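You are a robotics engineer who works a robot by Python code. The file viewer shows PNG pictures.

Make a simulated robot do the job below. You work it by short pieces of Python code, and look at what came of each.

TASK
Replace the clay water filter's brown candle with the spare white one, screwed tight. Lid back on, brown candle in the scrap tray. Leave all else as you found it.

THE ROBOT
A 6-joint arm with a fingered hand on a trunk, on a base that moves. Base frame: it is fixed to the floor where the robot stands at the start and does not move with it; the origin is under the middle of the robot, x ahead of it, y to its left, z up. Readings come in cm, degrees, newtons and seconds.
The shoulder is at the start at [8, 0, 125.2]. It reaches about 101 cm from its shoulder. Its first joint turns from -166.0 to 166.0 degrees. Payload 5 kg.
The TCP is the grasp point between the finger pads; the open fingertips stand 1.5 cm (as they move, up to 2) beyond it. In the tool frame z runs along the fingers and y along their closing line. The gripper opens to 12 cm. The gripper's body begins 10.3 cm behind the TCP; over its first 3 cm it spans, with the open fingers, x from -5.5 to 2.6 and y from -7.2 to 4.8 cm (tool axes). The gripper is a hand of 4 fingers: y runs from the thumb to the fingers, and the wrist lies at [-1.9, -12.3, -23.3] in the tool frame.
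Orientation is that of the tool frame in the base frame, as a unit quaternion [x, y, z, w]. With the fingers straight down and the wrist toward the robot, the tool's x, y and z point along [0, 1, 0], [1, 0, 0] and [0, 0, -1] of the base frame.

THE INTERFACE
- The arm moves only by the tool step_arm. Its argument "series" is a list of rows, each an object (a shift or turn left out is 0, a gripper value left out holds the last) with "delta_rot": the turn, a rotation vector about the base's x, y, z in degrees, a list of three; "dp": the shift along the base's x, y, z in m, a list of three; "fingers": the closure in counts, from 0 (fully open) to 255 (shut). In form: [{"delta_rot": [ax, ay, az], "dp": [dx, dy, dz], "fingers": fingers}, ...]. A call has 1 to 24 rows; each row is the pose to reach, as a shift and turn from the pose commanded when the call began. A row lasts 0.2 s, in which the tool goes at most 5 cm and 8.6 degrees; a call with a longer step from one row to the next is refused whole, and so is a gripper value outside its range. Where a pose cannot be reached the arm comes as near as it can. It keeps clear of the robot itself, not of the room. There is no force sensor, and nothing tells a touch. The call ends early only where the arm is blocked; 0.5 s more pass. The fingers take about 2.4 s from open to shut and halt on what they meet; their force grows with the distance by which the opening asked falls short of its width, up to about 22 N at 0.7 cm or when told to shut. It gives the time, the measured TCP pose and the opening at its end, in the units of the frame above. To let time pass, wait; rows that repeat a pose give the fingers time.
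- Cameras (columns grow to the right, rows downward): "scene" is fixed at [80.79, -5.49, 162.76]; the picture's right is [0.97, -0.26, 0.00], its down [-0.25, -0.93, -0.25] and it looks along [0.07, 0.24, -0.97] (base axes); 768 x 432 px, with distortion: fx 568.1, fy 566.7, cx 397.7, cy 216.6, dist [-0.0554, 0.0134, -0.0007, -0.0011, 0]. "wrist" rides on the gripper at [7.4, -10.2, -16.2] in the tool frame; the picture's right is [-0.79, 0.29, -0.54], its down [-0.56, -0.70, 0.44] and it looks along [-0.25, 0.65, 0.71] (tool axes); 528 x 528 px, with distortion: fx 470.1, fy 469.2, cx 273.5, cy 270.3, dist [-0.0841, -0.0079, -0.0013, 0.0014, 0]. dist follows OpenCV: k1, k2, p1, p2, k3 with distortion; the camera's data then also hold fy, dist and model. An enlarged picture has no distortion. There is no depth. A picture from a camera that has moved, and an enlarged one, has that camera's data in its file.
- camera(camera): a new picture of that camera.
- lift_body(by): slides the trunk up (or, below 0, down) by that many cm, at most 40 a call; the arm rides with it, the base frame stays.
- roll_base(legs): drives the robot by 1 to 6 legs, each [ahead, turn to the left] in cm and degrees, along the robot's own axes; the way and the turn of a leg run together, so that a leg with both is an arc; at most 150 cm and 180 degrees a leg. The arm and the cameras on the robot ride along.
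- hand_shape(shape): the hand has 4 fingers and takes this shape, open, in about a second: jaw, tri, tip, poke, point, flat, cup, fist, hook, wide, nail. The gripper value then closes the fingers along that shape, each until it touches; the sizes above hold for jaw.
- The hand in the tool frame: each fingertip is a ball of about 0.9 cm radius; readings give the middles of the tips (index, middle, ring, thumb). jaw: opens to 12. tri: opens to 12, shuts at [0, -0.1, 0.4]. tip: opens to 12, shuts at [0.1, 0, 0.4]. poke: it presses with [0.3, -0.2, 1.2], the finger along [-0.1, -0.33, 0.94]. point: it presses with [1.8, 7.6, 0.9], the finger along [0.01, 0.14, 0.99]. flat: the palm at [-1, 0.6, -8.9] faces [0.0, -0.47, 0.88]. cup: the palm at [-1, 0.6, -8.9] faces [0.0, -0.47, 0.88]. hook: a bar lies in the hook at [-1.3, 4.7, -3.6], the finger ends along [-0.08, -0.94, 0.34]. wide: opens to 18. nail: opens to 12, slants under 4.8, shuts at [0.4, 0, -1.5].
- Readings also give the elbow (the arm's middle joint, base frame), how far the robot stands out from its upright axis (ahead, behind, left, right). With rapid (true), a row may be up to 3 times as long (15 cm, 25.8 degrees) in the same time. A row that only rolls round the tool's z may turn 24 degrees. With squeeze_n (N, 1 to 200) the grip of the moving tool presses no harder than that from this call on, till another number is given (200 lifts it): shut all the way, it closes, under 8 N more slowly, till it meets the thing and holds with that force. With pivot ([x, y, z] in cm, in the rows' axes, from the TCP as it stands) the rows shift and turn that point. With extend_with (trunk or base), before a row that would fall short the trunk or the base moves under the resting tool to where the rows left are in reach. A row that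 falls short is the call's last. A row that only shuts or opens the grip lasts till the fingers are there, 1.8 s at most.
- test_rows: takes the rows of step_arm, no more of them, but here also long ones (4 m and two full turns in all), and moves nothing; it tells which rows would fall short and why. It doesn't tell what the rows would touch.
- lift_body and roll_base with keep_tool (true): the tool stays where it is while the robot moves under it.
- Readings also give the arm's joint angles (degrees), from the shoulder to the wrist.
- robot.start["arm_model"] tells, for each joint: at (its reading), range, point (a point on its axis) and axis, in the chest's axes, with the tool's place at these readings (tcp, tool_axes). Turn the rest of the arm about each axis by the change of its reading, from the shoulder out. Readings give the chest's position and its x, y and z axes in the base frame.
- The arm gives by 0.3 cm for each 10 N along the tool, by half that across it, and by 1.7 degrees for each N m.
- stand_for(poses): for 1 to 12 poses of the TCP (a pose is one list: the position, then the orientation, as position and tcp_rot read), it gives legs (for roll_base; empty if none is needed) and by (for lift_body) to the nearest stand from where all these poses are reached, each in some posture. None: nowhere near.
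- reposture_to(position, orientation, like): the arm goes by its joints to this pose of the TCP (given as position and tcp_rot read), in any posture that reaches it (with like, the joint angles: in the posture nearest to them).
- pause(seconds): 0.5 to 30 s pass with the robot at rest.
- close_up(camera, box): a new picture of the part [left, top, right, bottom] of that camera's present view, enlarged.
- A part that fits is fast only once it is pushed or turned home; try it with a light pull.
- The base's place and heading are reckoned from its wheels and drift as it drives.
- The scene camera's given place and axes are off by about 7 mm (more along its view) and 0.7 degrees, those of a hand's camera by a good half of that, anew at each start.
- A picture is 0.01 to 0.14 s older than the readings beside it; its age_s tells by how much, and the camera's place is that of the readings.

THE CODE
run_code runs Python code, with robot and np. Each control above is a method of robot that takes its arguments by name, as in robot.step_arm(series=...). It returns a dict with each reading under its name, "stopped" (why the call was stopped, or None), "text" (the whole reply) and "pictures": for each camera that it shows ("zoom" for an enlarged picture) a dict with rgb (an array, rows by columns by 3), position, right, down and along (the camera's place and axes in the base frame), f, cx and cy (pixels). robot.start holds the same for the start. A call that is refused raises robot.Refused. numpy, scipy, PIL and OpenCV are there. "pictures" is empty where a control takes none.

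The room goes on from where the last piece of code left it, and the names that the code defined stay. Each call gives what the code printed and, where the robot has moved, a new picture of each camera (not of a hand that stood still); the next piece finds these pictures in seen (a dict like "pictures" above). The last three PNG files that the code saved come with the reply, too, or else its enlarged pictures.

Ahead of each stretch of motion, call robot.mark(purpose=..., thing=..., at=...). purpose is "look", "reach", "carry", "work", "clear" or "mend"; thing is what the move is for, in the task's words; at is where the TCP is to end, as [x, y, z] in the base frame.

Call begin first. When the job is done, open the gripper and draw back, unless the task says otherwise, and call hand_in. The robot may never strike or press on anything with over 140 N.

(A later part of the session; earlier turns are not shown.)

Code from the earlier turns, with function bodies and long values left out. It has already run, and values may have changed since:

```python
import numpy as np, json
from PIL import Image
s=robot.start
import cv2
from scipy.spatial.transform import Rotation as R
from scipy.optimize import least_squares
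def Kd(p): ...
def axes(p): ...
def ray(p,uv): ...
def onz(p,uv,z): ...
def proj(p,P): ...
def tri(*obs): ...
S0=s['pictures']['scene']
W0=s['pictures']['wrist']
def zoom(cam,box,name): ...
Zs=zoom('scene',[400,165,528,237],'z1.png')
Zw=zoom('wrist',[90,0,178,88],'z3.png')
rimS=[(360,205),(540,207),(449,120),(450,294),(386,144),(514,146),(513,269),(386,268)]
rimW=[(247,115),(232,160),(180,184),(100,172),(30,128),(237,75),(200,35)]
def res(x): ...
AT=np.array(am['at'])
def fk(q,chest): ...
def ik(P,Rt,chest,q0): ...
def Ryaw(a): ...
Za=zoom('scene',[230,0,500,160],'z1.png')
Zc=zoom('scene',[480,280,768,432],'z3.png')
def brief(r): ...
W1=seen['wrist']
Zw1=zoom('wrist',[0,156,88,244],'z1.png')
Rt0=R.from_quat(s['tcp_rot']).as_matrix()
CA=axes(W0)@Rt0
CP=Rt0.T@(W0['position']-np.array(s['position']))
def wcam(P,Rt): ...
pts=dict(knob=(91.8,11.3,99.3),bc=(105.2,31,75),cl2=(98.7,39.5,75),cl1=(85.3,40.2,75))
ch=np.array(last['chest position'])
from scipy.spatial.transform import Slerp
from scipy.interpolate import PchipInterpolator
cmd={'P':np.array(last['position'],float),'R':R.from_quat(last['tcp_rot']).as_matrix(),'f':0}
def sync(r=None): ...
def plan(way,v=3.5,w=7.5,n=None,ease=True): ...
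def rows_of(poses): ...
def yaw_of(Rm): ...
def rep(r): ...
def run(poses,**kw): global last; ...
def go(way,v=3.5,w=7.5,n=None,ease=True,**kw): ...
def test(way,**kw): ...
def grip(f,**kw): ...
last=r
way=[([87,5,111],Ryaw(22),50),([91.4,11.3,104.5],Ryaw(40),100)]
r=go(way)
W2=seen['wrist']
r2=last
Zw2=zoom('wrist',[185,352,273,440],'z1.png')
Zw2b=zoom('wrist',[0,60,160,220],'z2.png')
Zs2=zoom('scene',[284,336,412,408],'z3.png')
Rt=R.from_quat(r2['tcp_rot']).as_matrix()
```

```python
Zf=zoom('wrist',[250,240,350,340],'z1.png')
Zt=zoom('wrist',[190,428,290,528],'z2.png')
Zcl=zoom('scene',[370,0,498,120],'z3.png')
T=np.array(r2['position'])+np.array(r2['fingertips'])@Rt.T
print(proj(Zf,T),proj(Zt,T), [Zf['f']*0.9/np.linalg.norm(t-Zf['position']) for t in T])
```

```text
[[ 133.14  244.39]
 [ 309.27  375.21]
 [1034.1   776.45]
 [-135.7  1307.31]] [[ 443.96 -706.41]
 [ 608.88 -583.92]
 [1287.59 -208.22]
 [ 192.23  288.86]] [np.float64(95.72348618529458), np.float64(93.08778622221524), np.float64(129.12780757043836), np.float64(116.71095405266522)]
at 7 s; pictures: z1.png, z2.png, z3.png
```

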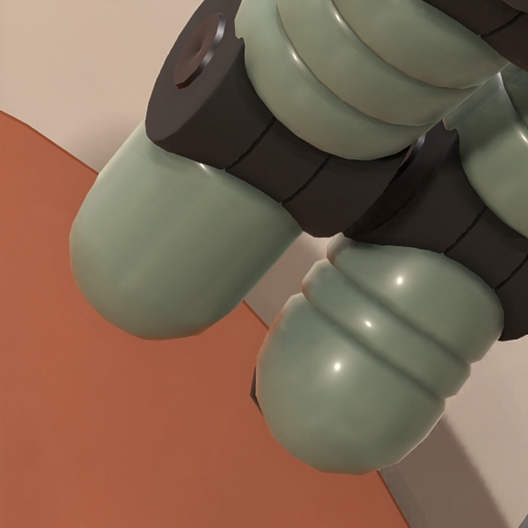

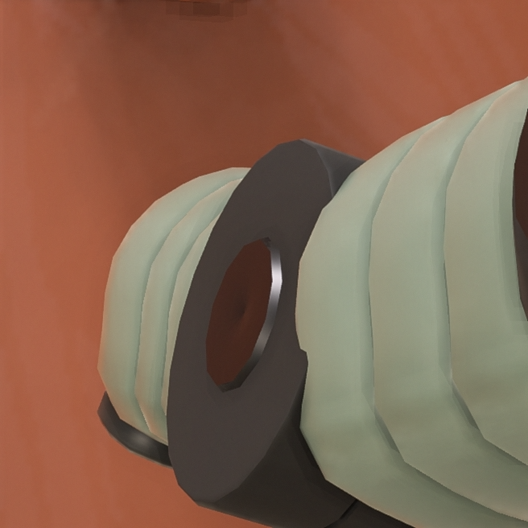

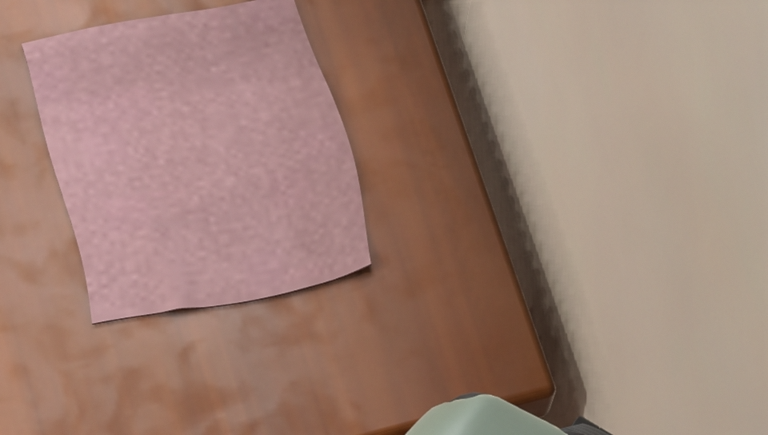

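```python
# observation: (name, kind, pic, uv, sigma_px, afterroll)
def ang(p): return 1.0/p['f']
OBS=[]
def add(name,kind,p,uv,sig_deg=0.08,roll=1): OBS.append((name,kind,p,np.array(uv,float),np.radians(sig_deg)*p['f'],roll))
add('knob','s',Zs,(310,187));add('knob','w',Zw,(280,203),roll=0);add('knob','w',Zw1,(102,238),0.15);add('knob','w',Zw2,(298,248),0.12)
add('corner','s',Zc,(161,190));add('corner','w',W0,(221,268),0.12,0);add('corner','w',W1,(163,348),0.12)
add('clock','s',Zc,(140,215));add('clock','w',W0,(368,160),0.2,0);add('clock','w',W1,(266,301),0.2)
add('cloth','s',Zcl,(371,264),0.04);add('cloth','w',Zw2b,(300,416),0.05)
add('tap','s',S0,(459,319),0.15);add('tap','w',W0,(151,286),0.15,0);add('tap','w',W1,(83,384),0.15)
KNOWN=[('w',Zf,(160,247),T[0],0.15),('w',Zf,(351,380),T[1],0.2),('w',Zt,(220,290),T[3],0.3)]
def corr(p,kind,x,roll=1):
    q=dict(p);A=axes(p);d=x[0:6] if kind=='s' else x[6:12]
    pos=np.array(p['position'])+A.T@d[:3];A=R.from_rotvec(np.radians(d[3:])).as_matrix()@A
    if kind=='w' and roll==0:   # the frame is that after the roll; earlier views carry the drift
        Rz=R.from_euler('z',x[14],degrees=True).as_matrix();pos=Rz@pos+np.array([x[12],x[13],0]);A=A@Rz.T
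    q.update(position=pos,right=A[0],down=A[1],along=A[2]);return q
def bundle():
    names=sorted({o[0] for o in OBS})
    X0=[tri(*[(o[2],o[3]) for o in OBS if o[0]==n])[0] for n in names]
    sig=np.array([.5,.5,.7,.5,.5,.5,.25,.25,.35,.3,.3,.3,.25,.25,.15])
    def f(x):
        out=list(x[:15]/sig);X=x[15:].reshape(-1,3)
        for n,k,p,uv,sg,ro in OBS: out+=list((proj(corr(p,k,x,ro),X[names.index(n)])[0]-uv)/sg)
        for k,p,uv,P,sg in KNOWN: out+=list((proj(corr(p,k,x),P)[0]-np.array(uv))/(np.radians(sg)*p['f']))
        return np.array(out)
    o=least_squares(f,np.r_[np.zeros(15),np.ravel(X0)])
    sd=np.sqrt(np.diag(np.linalg.inv(o.jac.T@o.jac)))
    print('cal',o.x[:15],'cost',o.cost)
    for i,n in enumerate(names): print(n,o.x[15+3*i:18+3*i],'+-',sd[15+3*i:18+3*i])
    print(o.fun[15:])
    return o.x[:15]
CAL=bundle()
cS=lambda p:corr(p,'s',CAL)
cW=lambda p:corr(p,'w',CAL)
cW0=lambda p:corr(p,'w',CAL,0)
```

```text
cal [ 0.5  -0.19  0.06 -0.27 -0.06  0.13 -0.34  0.03  0.23 -0.1  -0.21 -0.21
  0.36 -0.04 -0.04] cost 9.224596498071872
clock [ 95.59  -8.53 101.08] +- [0.28 0.18 0.33]
cloth [98.76 38.05 79.  ] +- [0.49 0.66 1.05]
corner [105.39  -9.07  66.16] +- [0.47 0.27 0.85]
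knob [92.58 11.53 98.96] +- [0.22 0.07 0.31]
tap [92.69 -1.3  71.64] +- [0.36 0.2  0.82]
[ 0.08 -0.06  0.43 -0.19  0.51  0.51 -0.7  -0.47 -0.45 -0.38 -0.6   0.52
  1.24 -0.52  0.32 -0.03  0.09 -0.72 -0.37  1.05  0.02  0.02 -0.01 -0.02
  0.11  0.67  0.01 -0.16 -0.34 -0.11  0.1  -0.17 -1.49 -0.3   0.84  1.24]
at 7 s; pictures: none, as the robot has not moved
```

```python
def circ_fit(obs,x0):
    def res(x):
        return [np.hypot(*(onz(p,uv,x[2])[:2]-x[:2]))-x[3] for p,pts in obs for uv in pts]
    o=least_squares(res,x0);return o.x,o.fun
# knob head lower edge
print('head low',circ_fit([(cW0(Zw),[(133,245),(160,292),(215,335),(280,362),(335,366),(372,347)]),(cW(Zw2),[(88,290),(105,350),(150,410),(205,443),(260,454)]),(cW(Zw1),[(20,378),(70,394),(125,398),(180,387)])],[92.5,11.5,98,1.6]))
print('stem base',circ_fit([(cW0(Zw),[(143,340),(165,375),(205,404),(250,416),(285,408)]),(cW(Zw2),[(79,315),(95,362),(125,400)]),(cW(Zw1),[(20,398),(55,414),(100,418),(140,405)])],[92.5,11.5,96.6,1.1]))
rim2=[(2,380),(15,335),(40,297),(80,262),(130,242),(170,238),(220,246),(260,266)]
print('rim',circ_fit([(cS(S0),rimS),(cW0(W0),rimW),(cW(W2),rim2),(cW(W1),[(148,250),(140,200),(100,147),(50,118),(138,295),(100,335)])],[92,11,96,11]))
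for n,uv in dict(disc=(210,136),blue1=(273,68),cl1=(353,88),cl2=(430,73),e1=(132,201),e2=(481,108)).items(): print(n,onz(cS(S0),uv,78.5))
for n,uv in dict(c1=(175,224),c2=(542,347),c3=(213,430)).items(): print(n,onz(cS(S0),uv,66.2))
print('holder',circ_fit([(cS(Zs2),[(390,87),(450,100),(497,150),(511,210),(497,275),(450,322),(390,339),(330,325),(320,110)]),(cW0(W0),[(40,459),(46,478),(58,489),(72,492),(88,489),(48,438),(62,428)])],[72,-4,67,3.7]))
```

```text
head low (array([92.76, 11.56, 97.7 ,  1.68]), array([-0.  ,  0.04, -0.01, -0.04, -0.03,  0.02, -0.07, -0.05, -0.04,
       -0.04, -0.02,  0.1 ,  0.06,  0.04,  0.03]))
stem base (array([92.74, 11.56, 96.19,  1.04]), array([ 0.02,  0.01, -0.01, -0.04, -0.01, -0.09, -0.1 , -0.05,  0.1 ,
        0.09,  0.06,  0.02]))
rim (array([92.74, 11.49, 95.81, 11.18]), array([-0.04, -0.19, -0.08, -0.02, -0.02, -0.04, -0.25,  0.11, -0.07,
       -0.  ,  0.2 ,  0.13, -0.38,  0.26, -0.57, -0.12, -0.01, -0.01,
        0.02,  0.02,  0.05,  0.16,  0.11, -0.17,  0.01,  0.24,  0.27,
        0.16,  0.24]))
disc [61.65 36.63 78.5 ]
blue1 [73.9  45.89 78.5 ]
cl1 [85.81 38.86 78.5 ]
cl2 [98.73 38.24 78.5 ]
e1 [47.85 29.08 78.5 ]
e2 [104.99  30.03  78.5 ]
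c1 [49.81 27.89 66.2 ]
c2 [105.48  -9.    66.2 ]
c3 [49.95 -7.79 66.2 ]
holder (array([73.28, -4.36, 64.58,  3.48]), array([-0.04,  0.02, -0.01, -0.03,  0.03, -0.03, -0.07, -0.06, -0.03,
        0.02, -0.05,  0.01,  0.01,  0.14,  0.05,  0.02]))
at 7 s; pictures: none, as the robot has not moved
```

```python
r=go([([92.6,11.53,101],Ryaw(40),115),([92.7,11.55,98.0],Ryaw(40),135)],v=2.2)
r=grip(255)
```

```text
t 8.3 stop None pos [92.38, 11.63, 98.22] err [-0.32  0.08  0.22] roterr [ 0.    0.   -0.31] yaw 39.7 gap 5.74 
   tips [[1.11, 3.76, 0.53], [-1.12, 3.67, 0.38], [-3.26, -0.79, -6.57], [0.03, -3.85, 0.43]] q [-2.1, 47.8, 0.0, 67.4, 21.8, -84.8, -33.9] chest [10.99, 0.08, 134.88]
t 10.2 stop None pos [92.44, 11.6, 98.2] err [-0.26  0.05  0.2 ] roterr [ 0.06 -0.15 -0.31] yaw 39.7 gap 2.67 
   tips [[1.27, 2.22, 0.46], [-1.1, 2.46, 0.4], [-3.29, -0.77, -6.81], [0.01, -2.06, 0.25]] q [-2.2, 47.8, 0.0, 67.4, 21.8, -84.7, -33.9] chest [11.01, 0.11, 134.88]
at 10 s; pictures: scene, wrist
```

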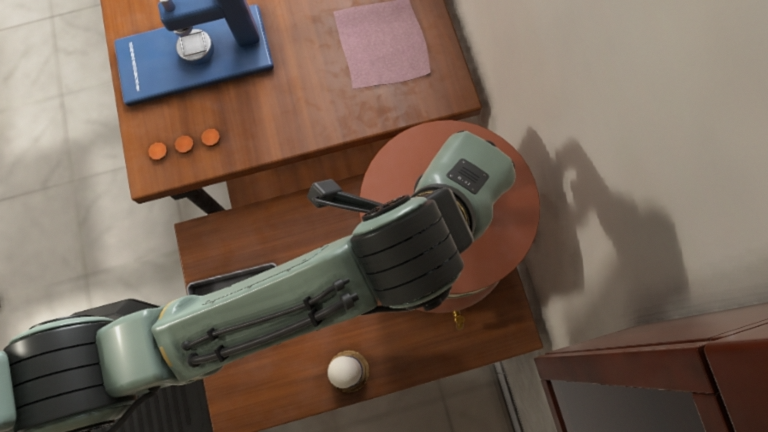

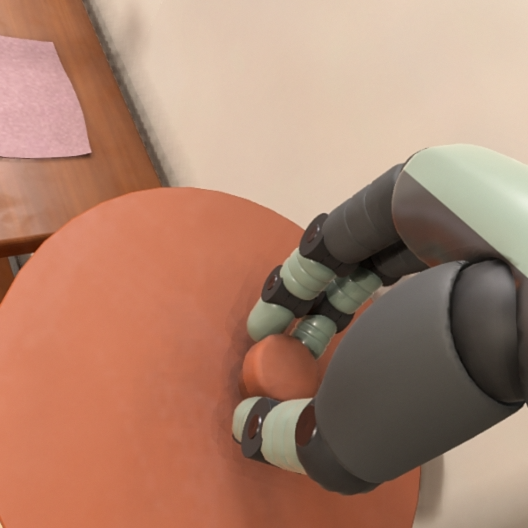

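```python
W3=seen['wrist'];r3=last;LIDPOSE=(np.array(last['position']),R.from_quat(last['tcp_rot']).as_matrix())
Zg=zoom('wrist',[200,290,380,470],'z1.png')
Zc3=zoom('wrist',[0,20,160,180],'z2.png')
robot.mark(purpose='carry',thing='lid of the clay water filter',at=[75,35,81.5])
r=go([([92.6,11.55,103.0],Ryaw(40))],v=1.5)
```

```text
t 12.5 stop None pos [92.43, 11.55, 103.16] err [-0.17  0.    0.16] roterr [ 0.    0.   -0.31] yaw 39.7 gap 2.5 
   tips [[1.12, 2.05, 0.5], [-1.14, 2.5, 0.51], [-3.31, -0.47, -7.73], [-0.05, -2.06, 0.29]] q [-2.1, 50.7, 0.0, 70.6, 21.7, -90.4, -31.6] chest [11.21, 0.07, 134.89]
at 13 s; pictures: scene, wrist, z1.png, z2.png
```

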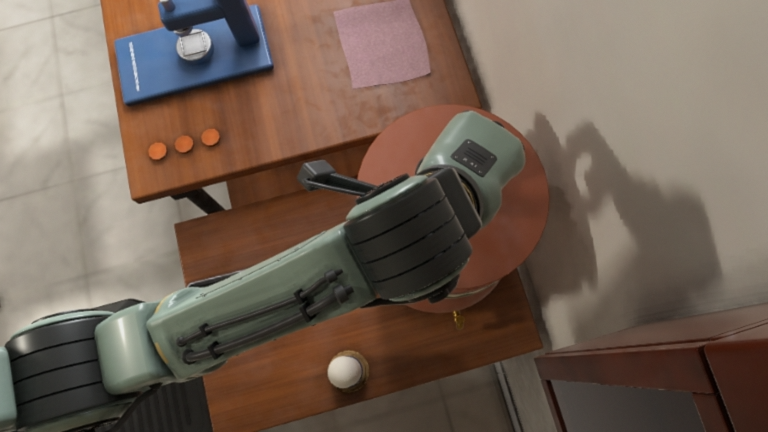

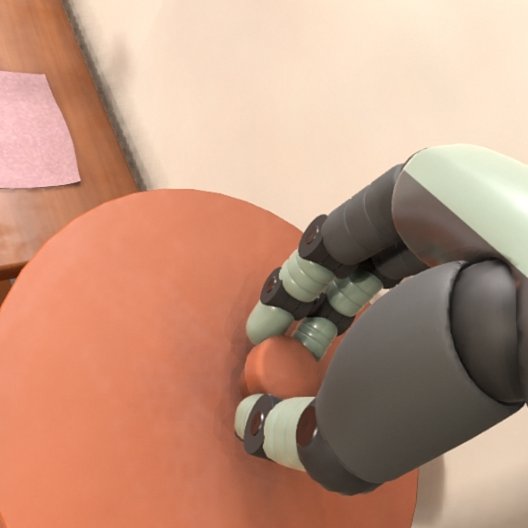

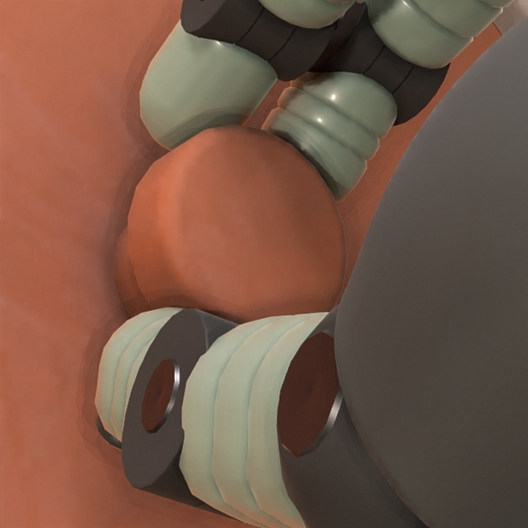

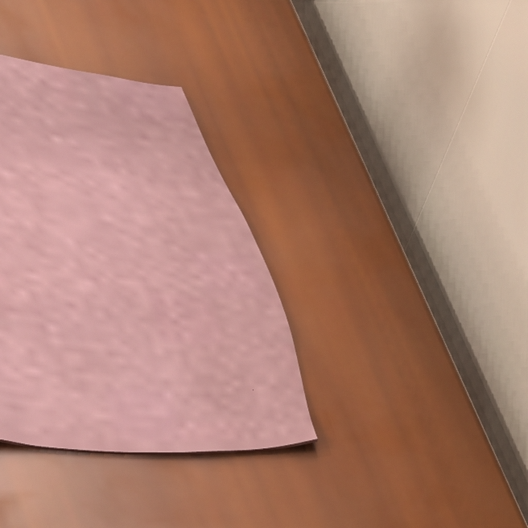

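```python
W4=seen['wrist']
way=[([84,22.5,103.3],Ryaw(40)),([76.8,31.8,100.5],Ryaw(40)),([75.2,33.9,94],Ryaw(40)),([75.0,34.0,87.5],Ryaw(40))]
test(way,v=3)
r=go(way,v=3)
```

```text
16 rows
every row is in reach
fingertips at the last pose, as now bent (base frame): [[75.6, 36.2, 87.1], [77.5, 34.7, 87.1], [76.5, 31.2, 95.3], [73.2, 32.7, 87.3]]
t 16.1 stop None pos [74.78, 34.23, 87.51] err [-0.22  0.23  0.01] roterr [ 0.    0.   -0.31] yaw 39.7 gap 2.5 
   tips [[1.12, 2.05, 0.5], [-1.14, 2.5, 0.51], [-3.31, -0.47, -7.73], [-0.05, -2.06, 0.29]] q [-27.9, 25.6, 0.0, 89.8, 7.4, -78.9, -11.2] chest [11.19, 0.11, 134.89]
at 16 s; pictures: scene, wrist
```

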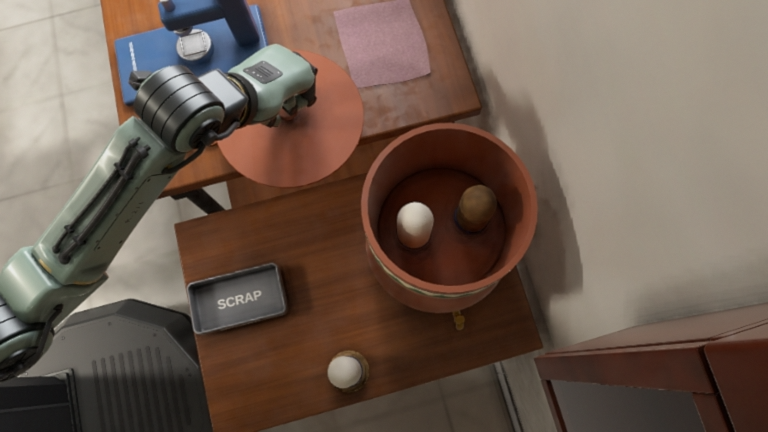

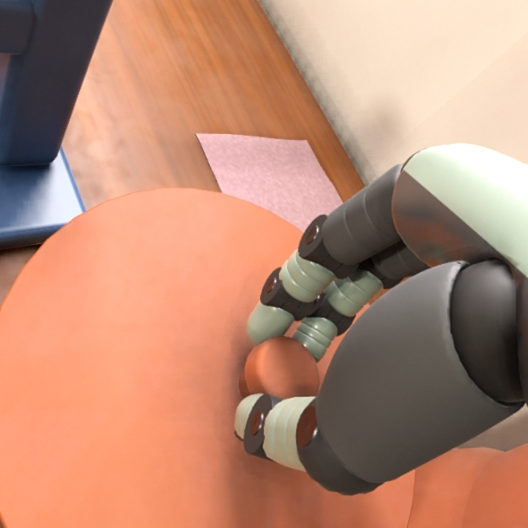

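```python
W5=seen['wrist'];S5=seen['scene'];r5=last
Z5=zoom('wrist',[180,80,340,240],'z1.png')
Z5b=zoom('wrist',[0,130,130,260],'z2.png')
Zp=zoom('scene',[350,112,560,322],'z3.png')
```

```text
at 16 s; pictures: z1.png, z2.png, z3.png
```

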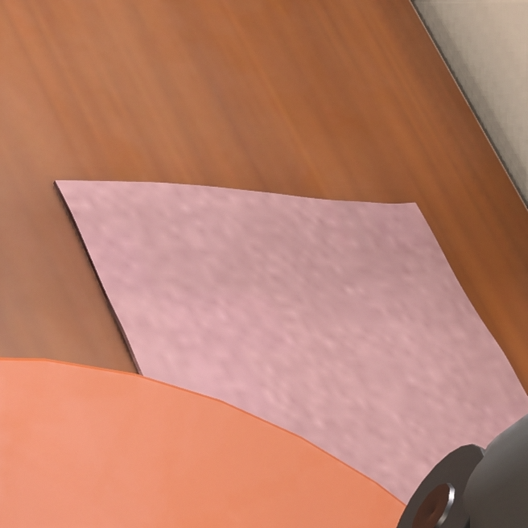

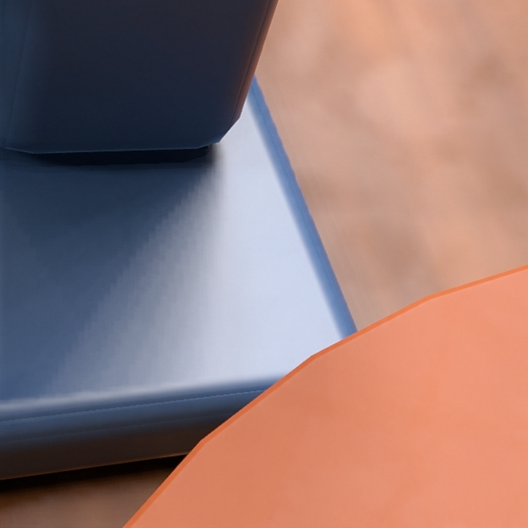

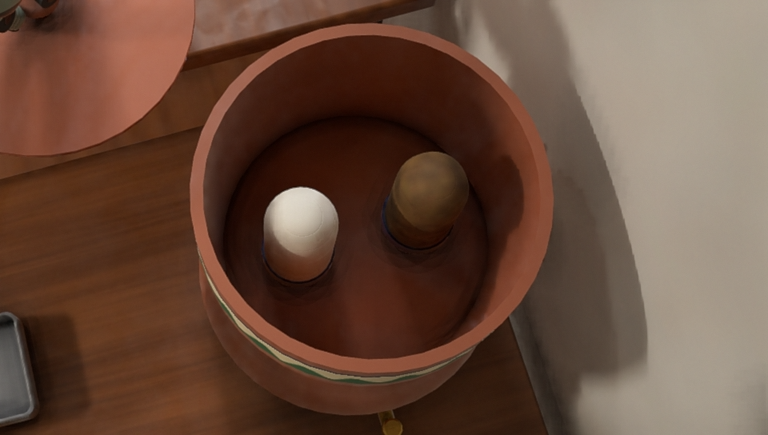

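```python
add('clothFL','s',Zcl,(22,44),0.04);add('clothFL','w',Z5,(55,181),0.06)
add('clothFR','w',Z5,(416,203),0.06);add('clothFR','w',Zw2b,(178,86),0.06);add('clothFR','w',Zc3,(182,87),0.06)
add('cloth','w',Zc3,(317,439),0.06)
CAL=bundle()
for z in (78,78.5,79): print(z,[onz(cW(Z5b),uv,z) for uv in ((0,481),(180,456))])
for z in (80,80.5,81): print(z,[onz(cW(Z5b),uv,z) for uv in ((0,412),(270,381),(255,78),(355,328))], onz(cS(Za),(137,180),z))
print('lid',circ_fit([(cS(S5),[(363,122),(355,152),(330,177),(290,187),(250,180),(225,158),(350,78),(325,57)]),(cW(W5),[(0,305),(40,245),(86,212),(130,193),(180,188),(230,196),(280,215),(414,500)])],[75,34,85,11]))
```

```text
cal [ 0.62  0.2  -0.02 -0.75  0.07 -0.27 -0.1   0.    0.37 -0.02  0.41 -0.33
  0.37 -0.01 -0.05] cost 35.89811809165553
clock [ 95.53  -8.44 100.9 ] +- [0.27 0.17 0.32]
cloth [99.53 39.81 76.44] +- [0.25 0.33 0.47]
clothFL [86.41 56.26 76.05] +- [0.23 0.21 0.26]
clothFR [99.94 55.49 76.22] +- [0.18 0.11 0.17]
corner [105.33  -8.72  65.65] +- [0.46 0.24 0.82]
knob [92.59 11.6  98.89] +- [0.19 0.06 0.28]
tap [92.55 -0.96 71.43] +- [0.35 0.17 0.8 ]
[-0.06  0.81  0.48 -0.39  1.25  0.67 -1.16 -1.11 -0.56 -0.65 -0.63  0.77
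  1.57 -0.61  0.44 -0.37  0.32 -0.62 -0.36  1.46  0.33  0.3  -3.16 -0.75
 -0.09  0.86 -0.15 -0.16 -0.17 -0.29 -0.17 -0.47  0.04  0.31  0.36 -0.74
 -3.23 -0.63  2.55  1.31  3.22  0.57  0.32 -0.18 -1.08 -0.26  0.27  1.91]
78 [array([67.99, 46.71, 78.  ]), array([70.39, 46.72, 78.  ])]
78.5 [array([67.88, 46.45, 78.5 ]), array([70.24, 46.46, 78.5 ])]
79 [array([67.77, 46.19, 79.  ]), array([70.08, 46.2 , 79.  ])]
80 [array([67.81, 46.69, 80.  ]), array([71.3 , 46.71, 80.  ]), array([72.75, 52.14, 80.  ]), array([72.79, 47.45, 80.  ])] [74.27 46.08 80.  ]
80.5 [array([67.7 , 46.41, 80.5 ]), array([71.11, 46.43, 80.5 ]), array([72.54, 51.75, 80.5 ]), array([72.57, 47.16, 80.5 ])] [74.31 45.77 80.5 ]
81 [array([67.58, 46.14, 81.  ]), array([70.92, 46.15, 81.  ]), array([72.32, 51.35, 81.  ]), array([72.35, 46.86, 81.  ])] [74.35 45.46 81.  ]
lid (array([75.17, 34.22, 84.42, 11.4 ]), array([-0.16,  0.24,  0.29, -0.15, -0.03, -0.09, -0.28, -0.09, -0.04,
        0.04, -0.01,  0.09,  0.07,  0.03,  0.15, -0.07]))
at 16 s; pictures: none, as the robot has not moved
```

```python
def vkey(p): return tuple(np.round(p['position'],2))+tuple(np.round(p['along'],3))
def pert(p,d):
    q=dict(p);A=axes(p)@R.from_rotvec(np.radians(d[3:])).as_matrix().T
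    q.update(position=np.array(p['position'])+d[:3],right=A[0],down=A[1],along=A[2]);return q
def bundle(sp=0.08,sr=0.12):
    names=sorted({o[0] for o in OBS});views=sorted({vkey(o[2]) for o in OBS if o[1]=='w'});nv=len(views)
    X0=[tri(*[(o[2],o[3]) for o in OBS if o[0]==n])[0] for n in names]
    sig=np.r_[[.5,.5,.7,.5,.5,.5,.25,.25,.35,.3,.3,.3,.25,.25,.15],np.tile([sp]*3+[sr]*3,nv)];m=len(sig)
    def f(x):
        out=list(x[:m]/sig);X=x[m:].reshape(-1,3)
        for n,k,p,uv,sg,ro in OBS:
            c=corr(p,k,x,ro)
            if k=='w': i=views.index(vkey(p));c=pert(c,x[15+6*i:21+6*i])
            out+=list((proj(c,X[names.index(n)])[0]-uv)/sg)
        for k,p,uv,P,sg in KNOWN: out+=list((proj(corr(p,k,x),P)[0]-np.array(uv))/(np.radians(sg)*p['f']))
        return np.array(out)
    o=least_squares(f,np.r_[np.zeros(m),np.ravel(X0)])
    sd=np.sqrt(np.diag(np.linalg.inv(o.jac.T@o.jac)))
    print('cal',o.x[:15],'cost',o.cost)
    for i,n in enumerate(names): print(n,o.x[m+3*i:m+3+3*i],'+-',sd[m+3*i:m+3+3*i])
    print(o.x[15:m].reshape(-1,6));print(o.fun[m:])
    return o.x[:15]
CAL=bundle()
for z in (76,76.5): print(z,[onz(cW(Z5b),uv,z) for uv in ((0,481),(180,456))],onz(cS(Za),(137,192),z))
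for z in (78,78.5): print(z,[onz(cW(Z5b),uv,z) for uv in ((0,412),(270,381),(255,78),(355,328))], onz(cS(Za),(137,180),z))
for n,uv in dict(disc=(210,136),blue1=(273,68),cl1=(353,88),cl2=(430,73),e1=(132,201),e2=(481,108)).items(): print(n,onz(cS(S0),uv,76.2))
```

```text
cal [ 0.49  0.02 -0.56 -0.53  0.01 -0.14 -0.23 -0.    0.16 -0.01  0.1  -0.1
  0.16 -0.08 -0.06] cost 10.094158827002232
clock [ 95.57  -8.62 100.92] +- [0.33 0.2  0.37]
cloth [99.39 39.64 76.69] +- [0.34 0.4  0.61]
clothFL [86.21 56.01 76.3 ] +- [0.31 0.33 0.4 ]
clothFR [99.84 55.33 76.39] +- [0.29 0.24 0.29]
corner [105.43  -9.08  65.55] +- [0.55 0.28 0.97]
knob [92.58 11.63 98.76] +- [0.24 0.09 0.33]
tap [92.62 -1.27 71.17] +- [0.4  0.2  0.91]
[[ 0.02 -0.01  0.02  0.01 -0.01 -0.02]
 [ 0.01 -0.02 -0.01 -0.04  0.   -0.03]
 [-0.02 -0.04 -0.01 -0.05 -0.03 -0.05]
 [-0.05  0.08 -0.02  0.05  0.1   0.1 ]
 [ 0.03  0.    0.01  0.02 -0.06 -0.03]]
[-0.11  0.54  0.23 -0.03  0.13  0.16 -0.23 -0.52 -0.46 -0.24 -0.53  0.52
  1.07 -0.64  0.4  -0.38  0.28 -0.55 -0.26  1.38  0.2   0.09 -0.31  0.09
  0.16  1.04  0.06 -0.22 -0.56 -0.22 -0.13 -0.35  0.03  0.23  0.03 -0.07
 -0.03 -0.01 -0.    0.08  0.22 -0.18  0.35 -0.19 -1.36 -0.33  0.58  0.85]
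76 [array([68.36, 47.68, 76.  ]), array([70.96, 47.7 , 76.  ])] [73.54 47.66 76.  ]
76.5 [array([68.24, 47.43, 76.5 ]), array([70.8 , 47.45, 76.5 ])] [73.58 47.35 76.5 ]
78 [array([68.19, 47.76, 78.  ]), array([71.99, 47.79, 78.  ]), array([73.57, 53.69, 78.  ]), array([73.62, 48.61, 78.  ])] [73.89 47.25 78.  ]
78.5 [array([68.07, 47.49, 78.5 ]), array([71.8 , 47.51, 78.5 ]), array([73.34, 53.3 , 78.5 ]), array([73.39, 48.31, 78.5 ])] [73.93 46.94 78.5 ]
disc [60.91 38.35 76.2 ]
blue1 [73.64 47.92 76.2 ]
cl1 [85.96 40.55 76.2 ]
cl2 [99.34 39.84 76.2 ]
e1 [46.57 30.57 76.2 ]
e2 [105.78  31.29  76.2 ]
at 16 s; pictures: none, as the robot has not moved
```

```python
Zk5=zoom('wrist',[200,290,380,470],'z1.png')
r=go([([75.3,35.2,83.5],Ryaw(40)),([75.4,35.3,80.3],Ryaw(40))],v=1.3)
Zk6=zoom('wrist',[200,290,380,470],'z2.png')
Zl6=zoom('scene',[190,40,400,210],'z3.png')
```

```text
t 18.2 stop None pos [75.25, 35.3, 80.36] err [-0.15  0.    0.06] roterr [ 0.    0.   -0.31] yaw 39.7 gap 2.53 
   tips [[1.09, 2.06, 0.4], [-1.2, 2.37, 0.34], [-3.31, -0.47, -7.73], [-0.05, -2.06, 0.29]] q [-28.7, 24.5, 0.0, 79.2, 7.4, -67.3, -11.9] chest [11.19, 0.11, 134.89]
at 18 s; pictures: scene, wrist, z1.png, z2.png, z3.png
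```

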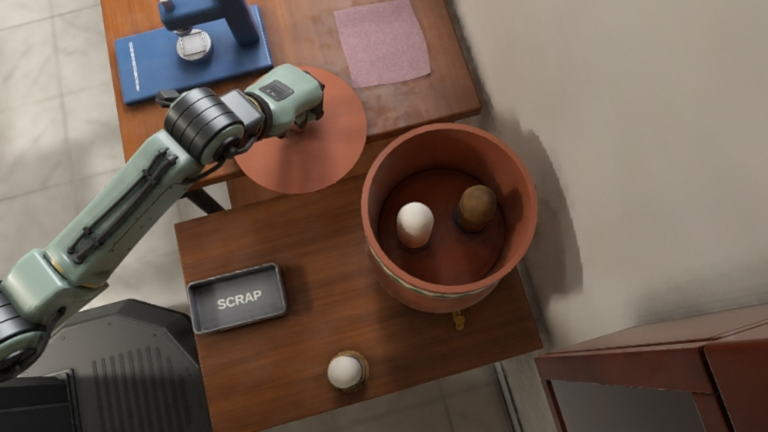

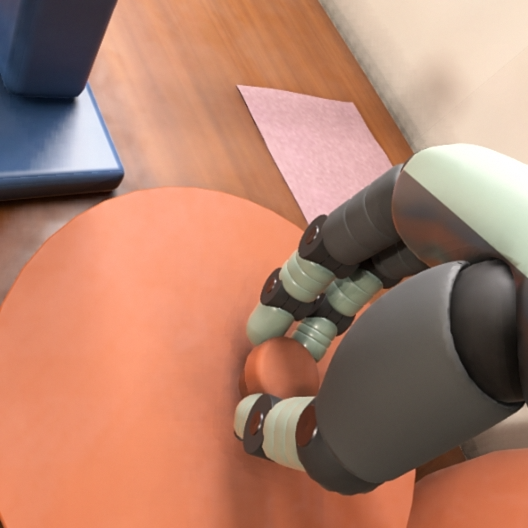

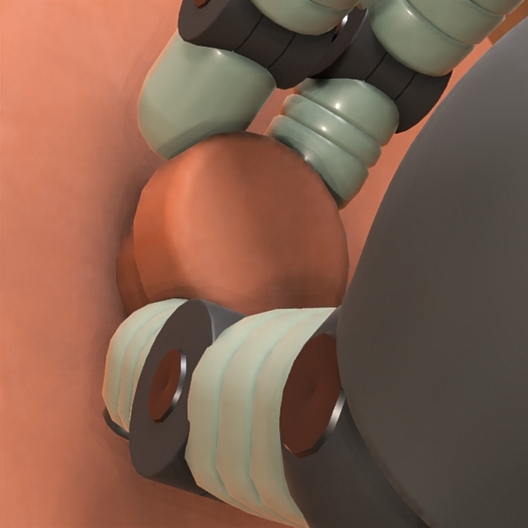

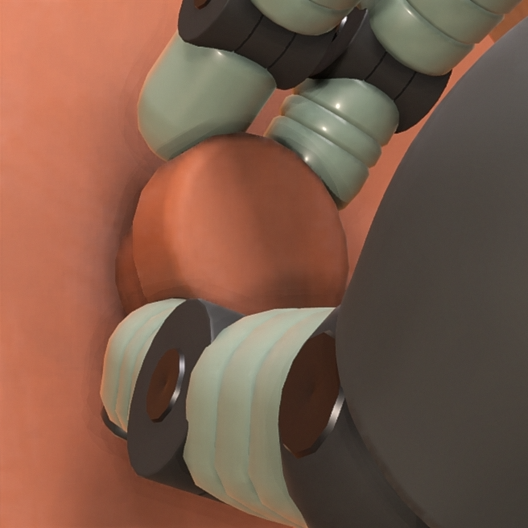

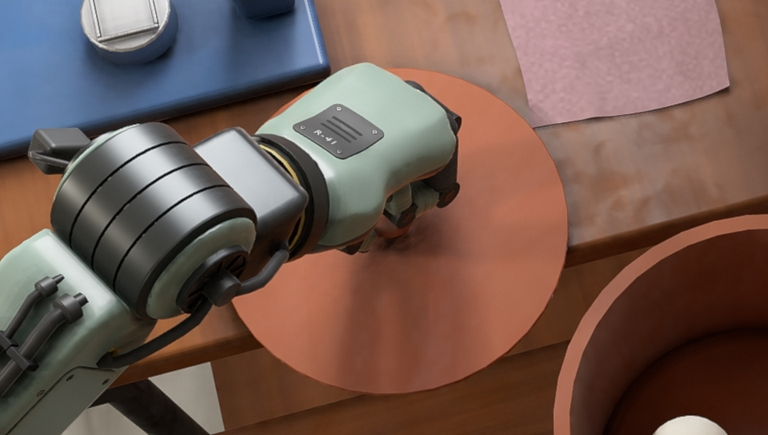

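```python
W6=seen['wrist'];r6=last
r=go([([75.4,35.3,79.8],Ryaw(40))],n=2)
Zk7=zoom('wrist',[200,290,380,470],'z2.png')
def flow(a,b,box):
    x0,y0,x1,y1=box
    A=cv2.cvtColor(a['rgb'],cv2.COLOR_RGB2GRAY).astype(np.float32);B=cv2.cvtColor(b['rgb'],cv2.COLOR_RGB2GRAY).astype(np.float32)
    m=25
    t=A[y0:y1,x0:x1];sr=B[max(y0-m,0):y1+m,max(x0-m,0):x1+m]
    res=cv2.matchTemplate(sr,t,cv2.TM_CCOEFF_NORMED);_,mx,_,l=cv2.minMaxLoc(res)
    return l[0]+max(x0-m,0)-x0,l[1]+max(y0-m,0)-y0,round(mx,2)
print(flow(Zk5,Zk6,(110,170,200,290)),flow(Zk6,Zk7,(110,170,200,290)))
```

```text
t 18.9 stop None pos [75.07, 35.39, 80.07] err [-0.33  0.09  0.27] roterr [-0.05 -0.1  -0.31] yaw 39.7 gap 2.54 
   tips [[1.09, 2.06, 0.4], [-1.2, 2.37, 0.34], [-3.31, -0.47, -7.73], [0.14, -2.04, 0.36]] q [-28.7, 24.6, 0.0, 78.3, 7.4, -66.4, -12.0] chest [11.16, 0.09, 134.89]
(-1, 2, 0.99) (-1, 1, 0.99)
at 19 s; pictures: scene, wrist, z2.png
```

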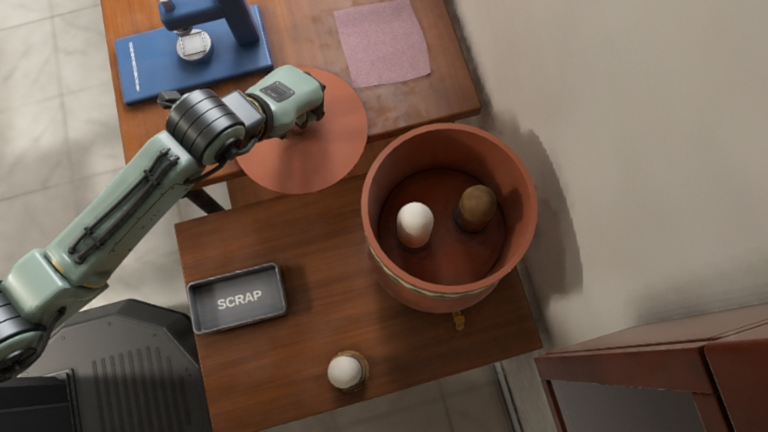

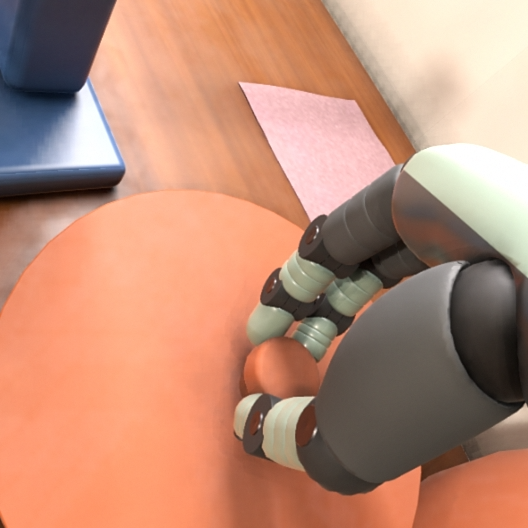

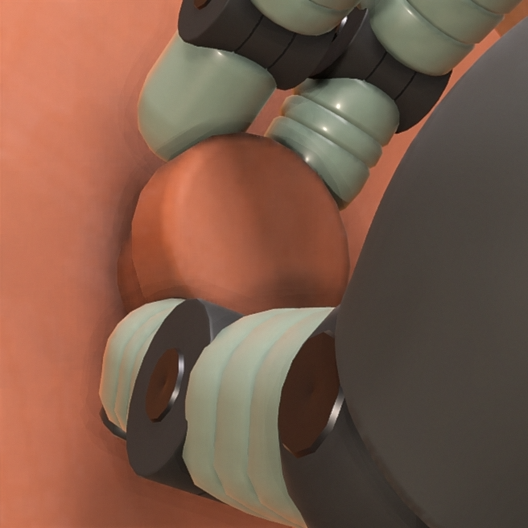

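```python
W7=seen['wrist'];r7=last
Zb1=zoom('scene',[412,172,540,244],'z1.png')
Zb2=zoom('scene',[352,190,480,262],'z2.png')
Zp=zoom('scene',[350,112,560,322],'z0.png')
im=Zp['rgb'].astype(float)/255
Image.fromarray((np.clip(im*1.6,0,1)**0.7*255).astype(np.uint8)).crop((170,0,600,435)).resize((1290,1305),Image.LANCZOS).save('z3.png')
```

```text
at 19 s; pictures: z2.png, z0.png, z3.png
```

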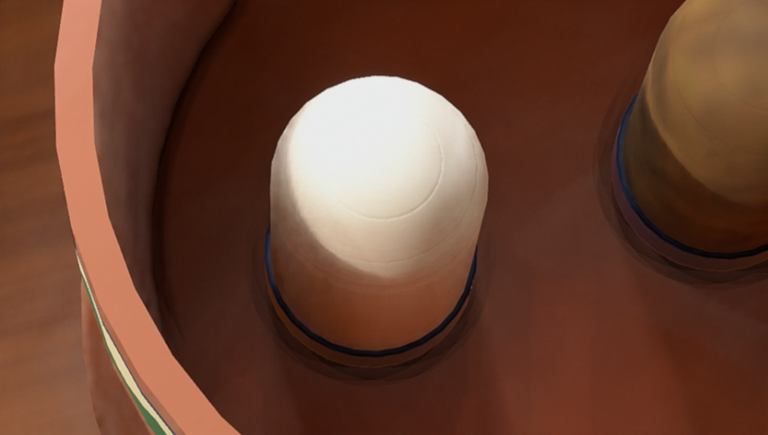

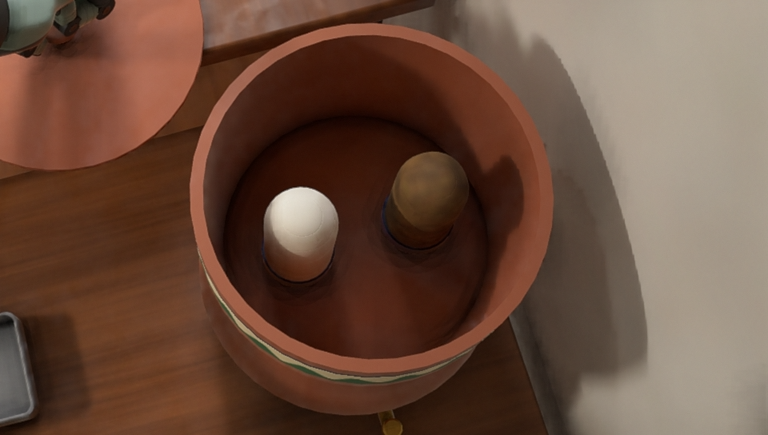

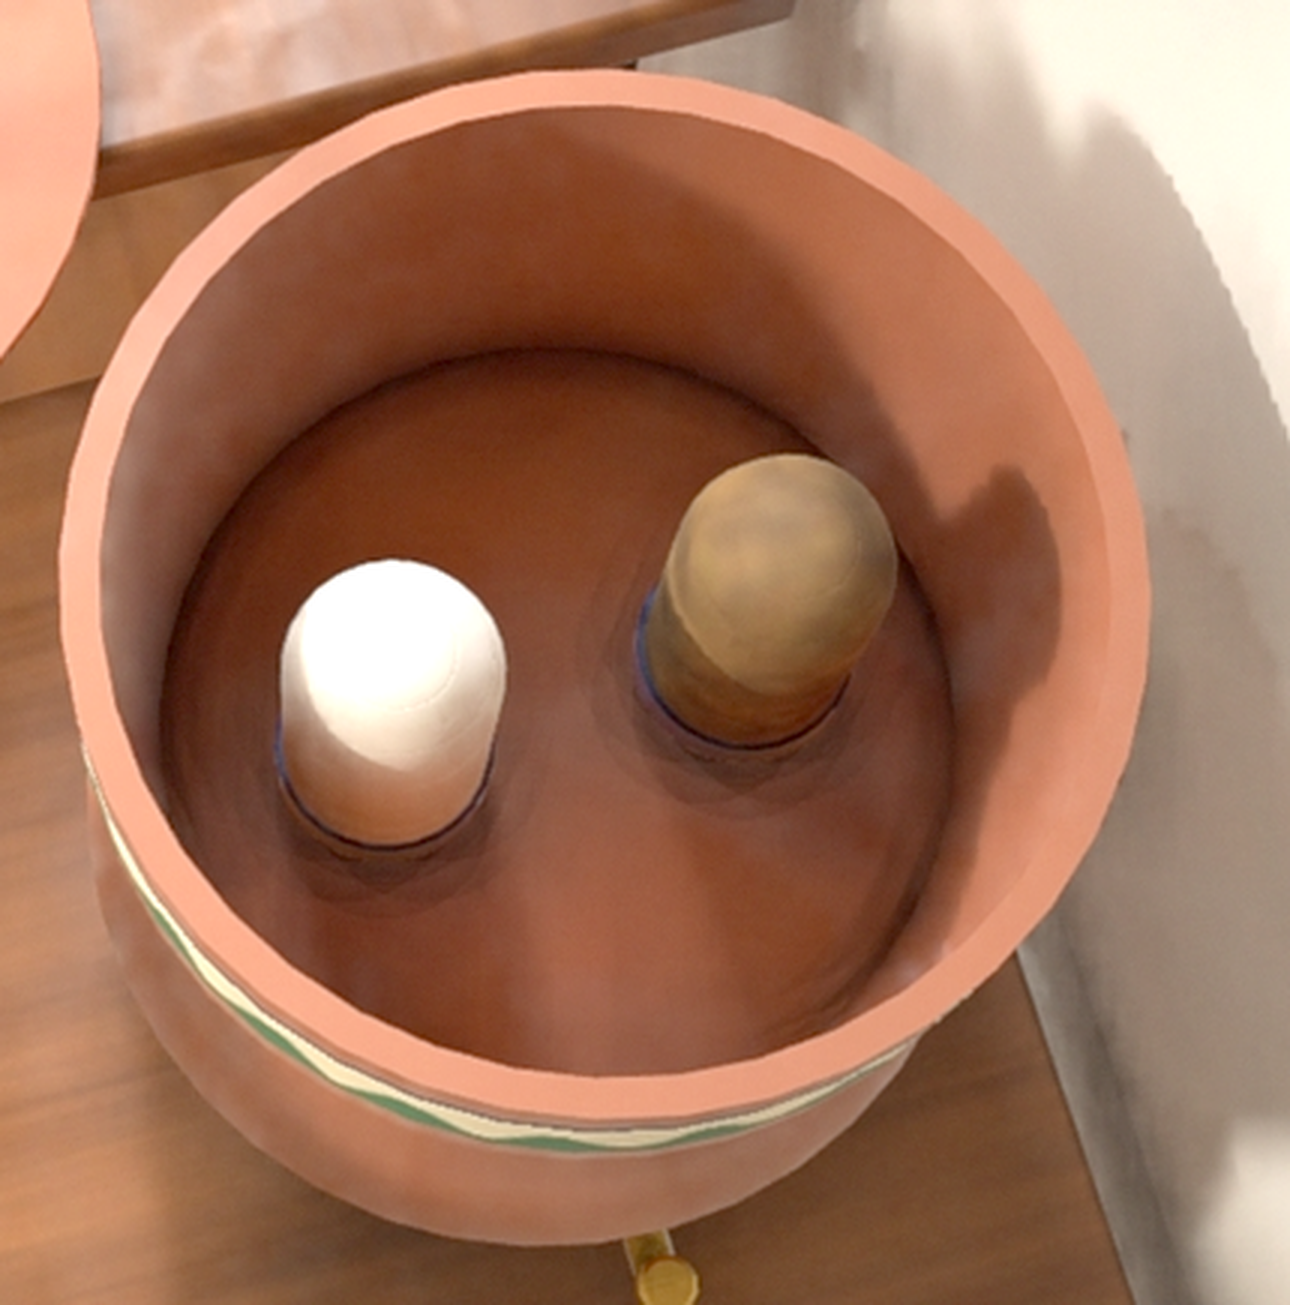

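```python
def big(uv): return ((uv[0]+0.5)/3-0.5+170,(uv[1]+0.5)/3-0.5)
def circ_z(p,pts,z):
    Q=np.array([onz(p,uv,z)[:2] for uv in pts])
    o=least_squares(lambda x:np.hypot(*(Q-x[:2]).T)-x[2],np.r_[Q.mean(0),3]);return o.x,np.abs(o.fun).max()
outer=[big(u) for u in [(60,560),(130,362),(280,170),(450,90),(600,69),(780,103),(950,195),(1080,365),(1151,600),(1128,760),(1050,900),(850,1060),(620,1118),(350,1068),(170,905)]]
inner=[big(u) for u in [(101,570),(160,365),(300,205),(480,118),(600,105),(780,142),(950,245),(1060,400),(1112,600),(1080,770),(830,1030),(620,1078),(400,1040),(200,880)]]
floor=[big(u) for u in [(160,700),(200,555),(300,430),(420,365),(550,347),(700,377),(810,445),(905,560),(952,730),(930,870),(850,990)]]
c=cS(Zp)
for z in (94.5,95,95.5): print(z,circ_z(c,outer,z),circ_z(c,inner,z))
for z in (80,81,82,83,84): print('floor',z,circ_z(c,floor,z))
wb=[(266,250),(275,292),(300,325),(340,348),(375,356),(420,345),(455,317),(477,270)]
wt=[(271,175),(285,125),(325,90),(375,76),(420,86),(462,115),(483,155),(488,185)]
bb=[big(u) for u in [(638,640),(648,680),(685,728),(740,749),(800,738),(848,690)]]
bt=[big(u) for u in [(680,520),(715,475),(785,453),(840,469),(880,505),(897,560),(885,615)]]
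for z in (82,83,84,85): print('collar',z,circ_z(cS(Zb2),wb,z),circ_z(c,bb,z))
for z in (89,90,91,92): print('top',z,circ_z(cS(Zb2),wt,z),circ_z(c,bt,z))
Image.fromarray(Zb1['rgb']).save('z1.png')
```

```text
94.5 (array([92.73, 11.82, 11.12]), np.float64(0.3221401495431415)) (array([92.73, 11.81, 10.33]), np.float64(0.1231566835802802))
95 (array([92.64, 11.7 , 11.04]), np.float64(0.3197988290498408)) (array([92.65, 11.68, 10.26]), np.float64(0.12226157852131614))
95.5 (array([92.56, 11.57, 10.96]), np.float64(0.3174575081912572)) (array([92.57, 11.55, 10.18]), np.float64(0.1213664732876385))
floor 80 (array([92.91, 12.32,  9.7 ]), np.float64(0.07078359845275095))
floor 81 (array([92.77, 12.1 ,  9.58]), np.float64(0.0699337993349296))
floor 82 (array([92.63, 11.88,  9.47]), np.float64(0.06908400045847962))
floor 83 (array([92.49, 11.67,  9.35]), np.float64(0.06823420144799819))
floor 84 (array([92.35, 11.45,  9.23]), np.float64(0.06738440276505919))
collar 82 (array([88.64, 12.4 ,  2.61]), np.float64(0.03325371499635965)) (array([97.67, 12.49,  2.63]), np.float64(0.027508298344805393))
collar 83 (array([88.55, 12.18,  2.58]), np.float64(0.032844662700725724)) (array([97.47, 12.27,  2.6 ]), np.float64(0.027169920134937797))
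collar 84 (array([88.46, 11.96,  2.54]), np.float64(0.03243561045729093)) (array([97.27, 12.04,  2.57]), np.float64(0.026831541921089386))
collar 85 (array([88.37, 11.73,  2.51]), np.float64(0.03202655810486732)) (array([97.07, 11.82,  2.53]), np.float64(0.026493163714389478))
top 89 (array([88.57, 12.36,  2.45]), np.float64(0.029035461133253282)) (array([97.62, 12.51,  2.48]), np.float64(0.016149587814100475))
top 90 (array([88.47, 12.11,  2.42]), np.float64(0.028644645535721658)) (array([97.39, 12.27,  2.45]), np.float64(0.01593221532045419))
top 91 (array([88.37, 11.87,  2.39]), np.float64(0.02825382993517911)) (array([97.17, 12.02,  2.42]), np.float64(0.015714842815263363))
top 92 (array([88.27, 11.62,  2.35]), np.float64(0.027863014339533088)) (array([96.95, 11.78,  2.38]), np.float64(0.015497469135725694))
at 19 s; pictures: z1.png
```

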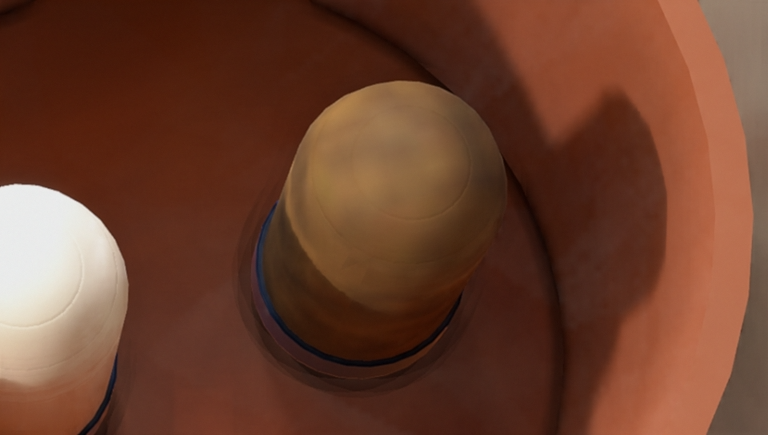

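```python
for cx in (11.2,14.2):
  for cz in (134.9,128,122):
    ch=np.array([cx,0.1,cz]);out=[]
    for sg in (1,-1):
        q=np.array([-8,45,0,60,0,-80,0.]);best=None
        for a in range(0,101,5):
            q,e=ik(np.array([96.95,11.7,91.8]),Ryaw(sg*a),ch,q)
            if e>0.02 or q[3]<20: break
            best=(sg*a,q.round(0))
        out.append(best)
    q,e=ik(np.array([96.95,11.7,107]),Ryaw(0),ch,np.array([-8,45,0,60,0,-80,0.]))
    print(cx,cz,out,'up',q.round(0),round(e,2))
def Rtilt(yaw,th): return R.from_euler('y',-th,degrees=True).as_matrix()@Ryaw(yaw)
print(Rtilt(90,60)[:,2])
for cz in (134.9,145,152):
  for yaw in (90,-90):
    for th in (50,65,78):
        ch=np.array([11.2,0.1,cz]);q=np.array([-8,10,0,60,0,-40,0.])
        for t in np.linspace(0,1,8):
            P=np.array([63.5-10.5*np.sin(np.radians(th*t)),11.6,67+10.5*np.cos(np.radians(th*t))+1.5])
            q,e=ik(P,Rtilt(yaw*t,th*t),ch,q)
        print(cz,yaw,th,q.round(0),round(e,2),fk(q,ch)[2][3],fk(q,ch)[2][5])
for uv in [(188,284),(276,262),(287,313),(195,335)]: print('tray',onz(cS(S0),uv,69))
Zt1=zoom('scene',[170,250,310,345],'z1.png')
Zt2=zoom('scene',[0,280,270,432],'z2.png')
```

```text
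11.2 134.9 [(50, array([ -1.,  60.,   0.,  31.,  29., -68., -55.])), (-55, array([-17.,  64.,   0.,  23., -36., -77.,  77.]))] up [ -8.  55.   0.  68.  -5. -87.   7.] 0.0
11.2 128 [(60, array([  0.,  68.,   0.,  27.,  32., -77., -63.])), (-60, array([-17.,  67.,   0.,  29., -36., -87.,  76.]))] up [ -8.  61.   0.  68.  -5. -93.   6.] 0.0
11.2 122 [(65, array([  0.,  74.,   0.,  25.,  34., -82., -65.])), (-65, array([-17.,  72.,   0.,  27., -37., -93.,  78.]))] up [ -8.  67.   0.  67.  -5. -97.   6.] 0.0
14.2 134.9 [(65, array([  0.,  60.,   0.,  31.,  34., -77., -69.])), (-65, array([-18.,  60.,   0.,  32., -37., -87.,  83.]))] up [ -9.  51.   0.  77.  -5. -91.   7.] 0.0
14.2 128 [(75, array([  1.,  68.,   0.,  25.,  36., -85., -76.])), (-75, array([-18.,  68.,   0.,  26., -37., -95.,  90.]))] up [ -9.  57.   0.  77.  -5. -98.   6.] 0.0
14.2 122 [(80, array([  1.,  75.,   0.,  21.,  36., -89., -79.])), (-80, array([ -18.,   75.,    0.,   22.,  -37., -100.,   92.]))] up [  -9.   63.    0.   76.   -5. -102.    6.] 0.0
[ 0.87  0.   -0.5 ]
134.9 90 50 [   2.  -26.    0.  114.   52.  -53. -129.] 0.0 [ 5.03  0.67 96.55] [38.86 -0.7  91.72]
134.9 90 65 [   3.  -30.    0.  104.   78.  -41. -167.] 0.0 [ 2.18  1.03 97.74] [33.69 -0.7  84.55]
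134.9 90 78 [  -4.  -31.    0.  103.   82.  -31. -172.] 5.88 [ 1.91 -1.18 97.87] [33.09  1.12 83.98]
134.9 -90 50 [-54. -12.   0.  99. -59. -96. 160.] 0.0 [16.62 -3.48 94.26] [36.36 23.9  88.74]
134.9 -90 65 [-58. -13.   0.  93. -66. -94. 172.] 3.68 [16.32 -4.55 94.38] [33.56 23.3  84.54]
134.9 -90 78 [-58. -14.   0.  92. -71. -92. 172.] 10.25 [16.05 -4.96 94.45] [33.22 22.65 83.83]
145 90 50 [   2.  -22.    0.   94.   64.  -44. -147.] 0.0 [  7.7    0.56 105.77] [38.86 -0.7  91.71]
145 90 65 [  -0.  -24.    0.   88.   82.  -36. -172.] 3.24 [  6.22   0.04 106.23] [35.21  0.17 88.07]
145 90 78 [  -9.  -25.    0.   90.   82.  -25. -172.] 9.99 [  5.7   -2.12 106.47] [34.51  2.61 88.65]
145 -90 50 [-53.  -8.   0.  79. -58. -87. 172.] 0.89 [ 18.26  -1.16 104.15] [36.79 23.61 89.57]
145 -90 65 [-53. -11.   0.  81. -62. -83. 172.] 8.51 [ 16.93  -2.87 104.29] [35.63 21.6  89.39]
145 -90 78 [-52. -12.   0.  82. -66. -80. 172.] 15.18 [ 16.21  -3.68 104.4 ] [35.21 20.34 89.17]
152 90 50 [   2.  -17.    0.   77.   76.  -40. -164.] 0.0 [ 11.26   0.42 111.89] [38.86 -0.7  91.71]
152 90 65 [  -3.  -19.    0.   78.   83.  -32. -172.] 6.35 [  9.43  -0.46 112.3 ] [36.57  1.08 91.53]
152 90 78 [  4.   3.   0.  12. -44.  69. -72.] 0.3 [ 25.53  -0.32 111.61] [30.84 -0.66 77.82]
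152 -90 50 [-49.  -5.   0.  69. -56. -78. 172.] 4.15 [ 19.49   0.44 111.12] [38.29 22.31 92.72]
152 -90 65 [-48.  -9.   0.  73. -60. -75. 172.] 11.75 [ 17.7   -1.57 111.18] [36.97 19.97 92.89]
152 -90 78 [-46. -11.   0.  75. -64. -71. 172.] 18.45 [ 16.62  -2.61 111.29] [36.53 18.28 92.92]
tray [50.79 16.54 69.  ]
tray [65.92 16.34 69.  ]
tray [65.85  7.49 69.  ]
tray [50.41  7.9  69.  ]
at 19 s; pictures: z1.png, z2.png
```

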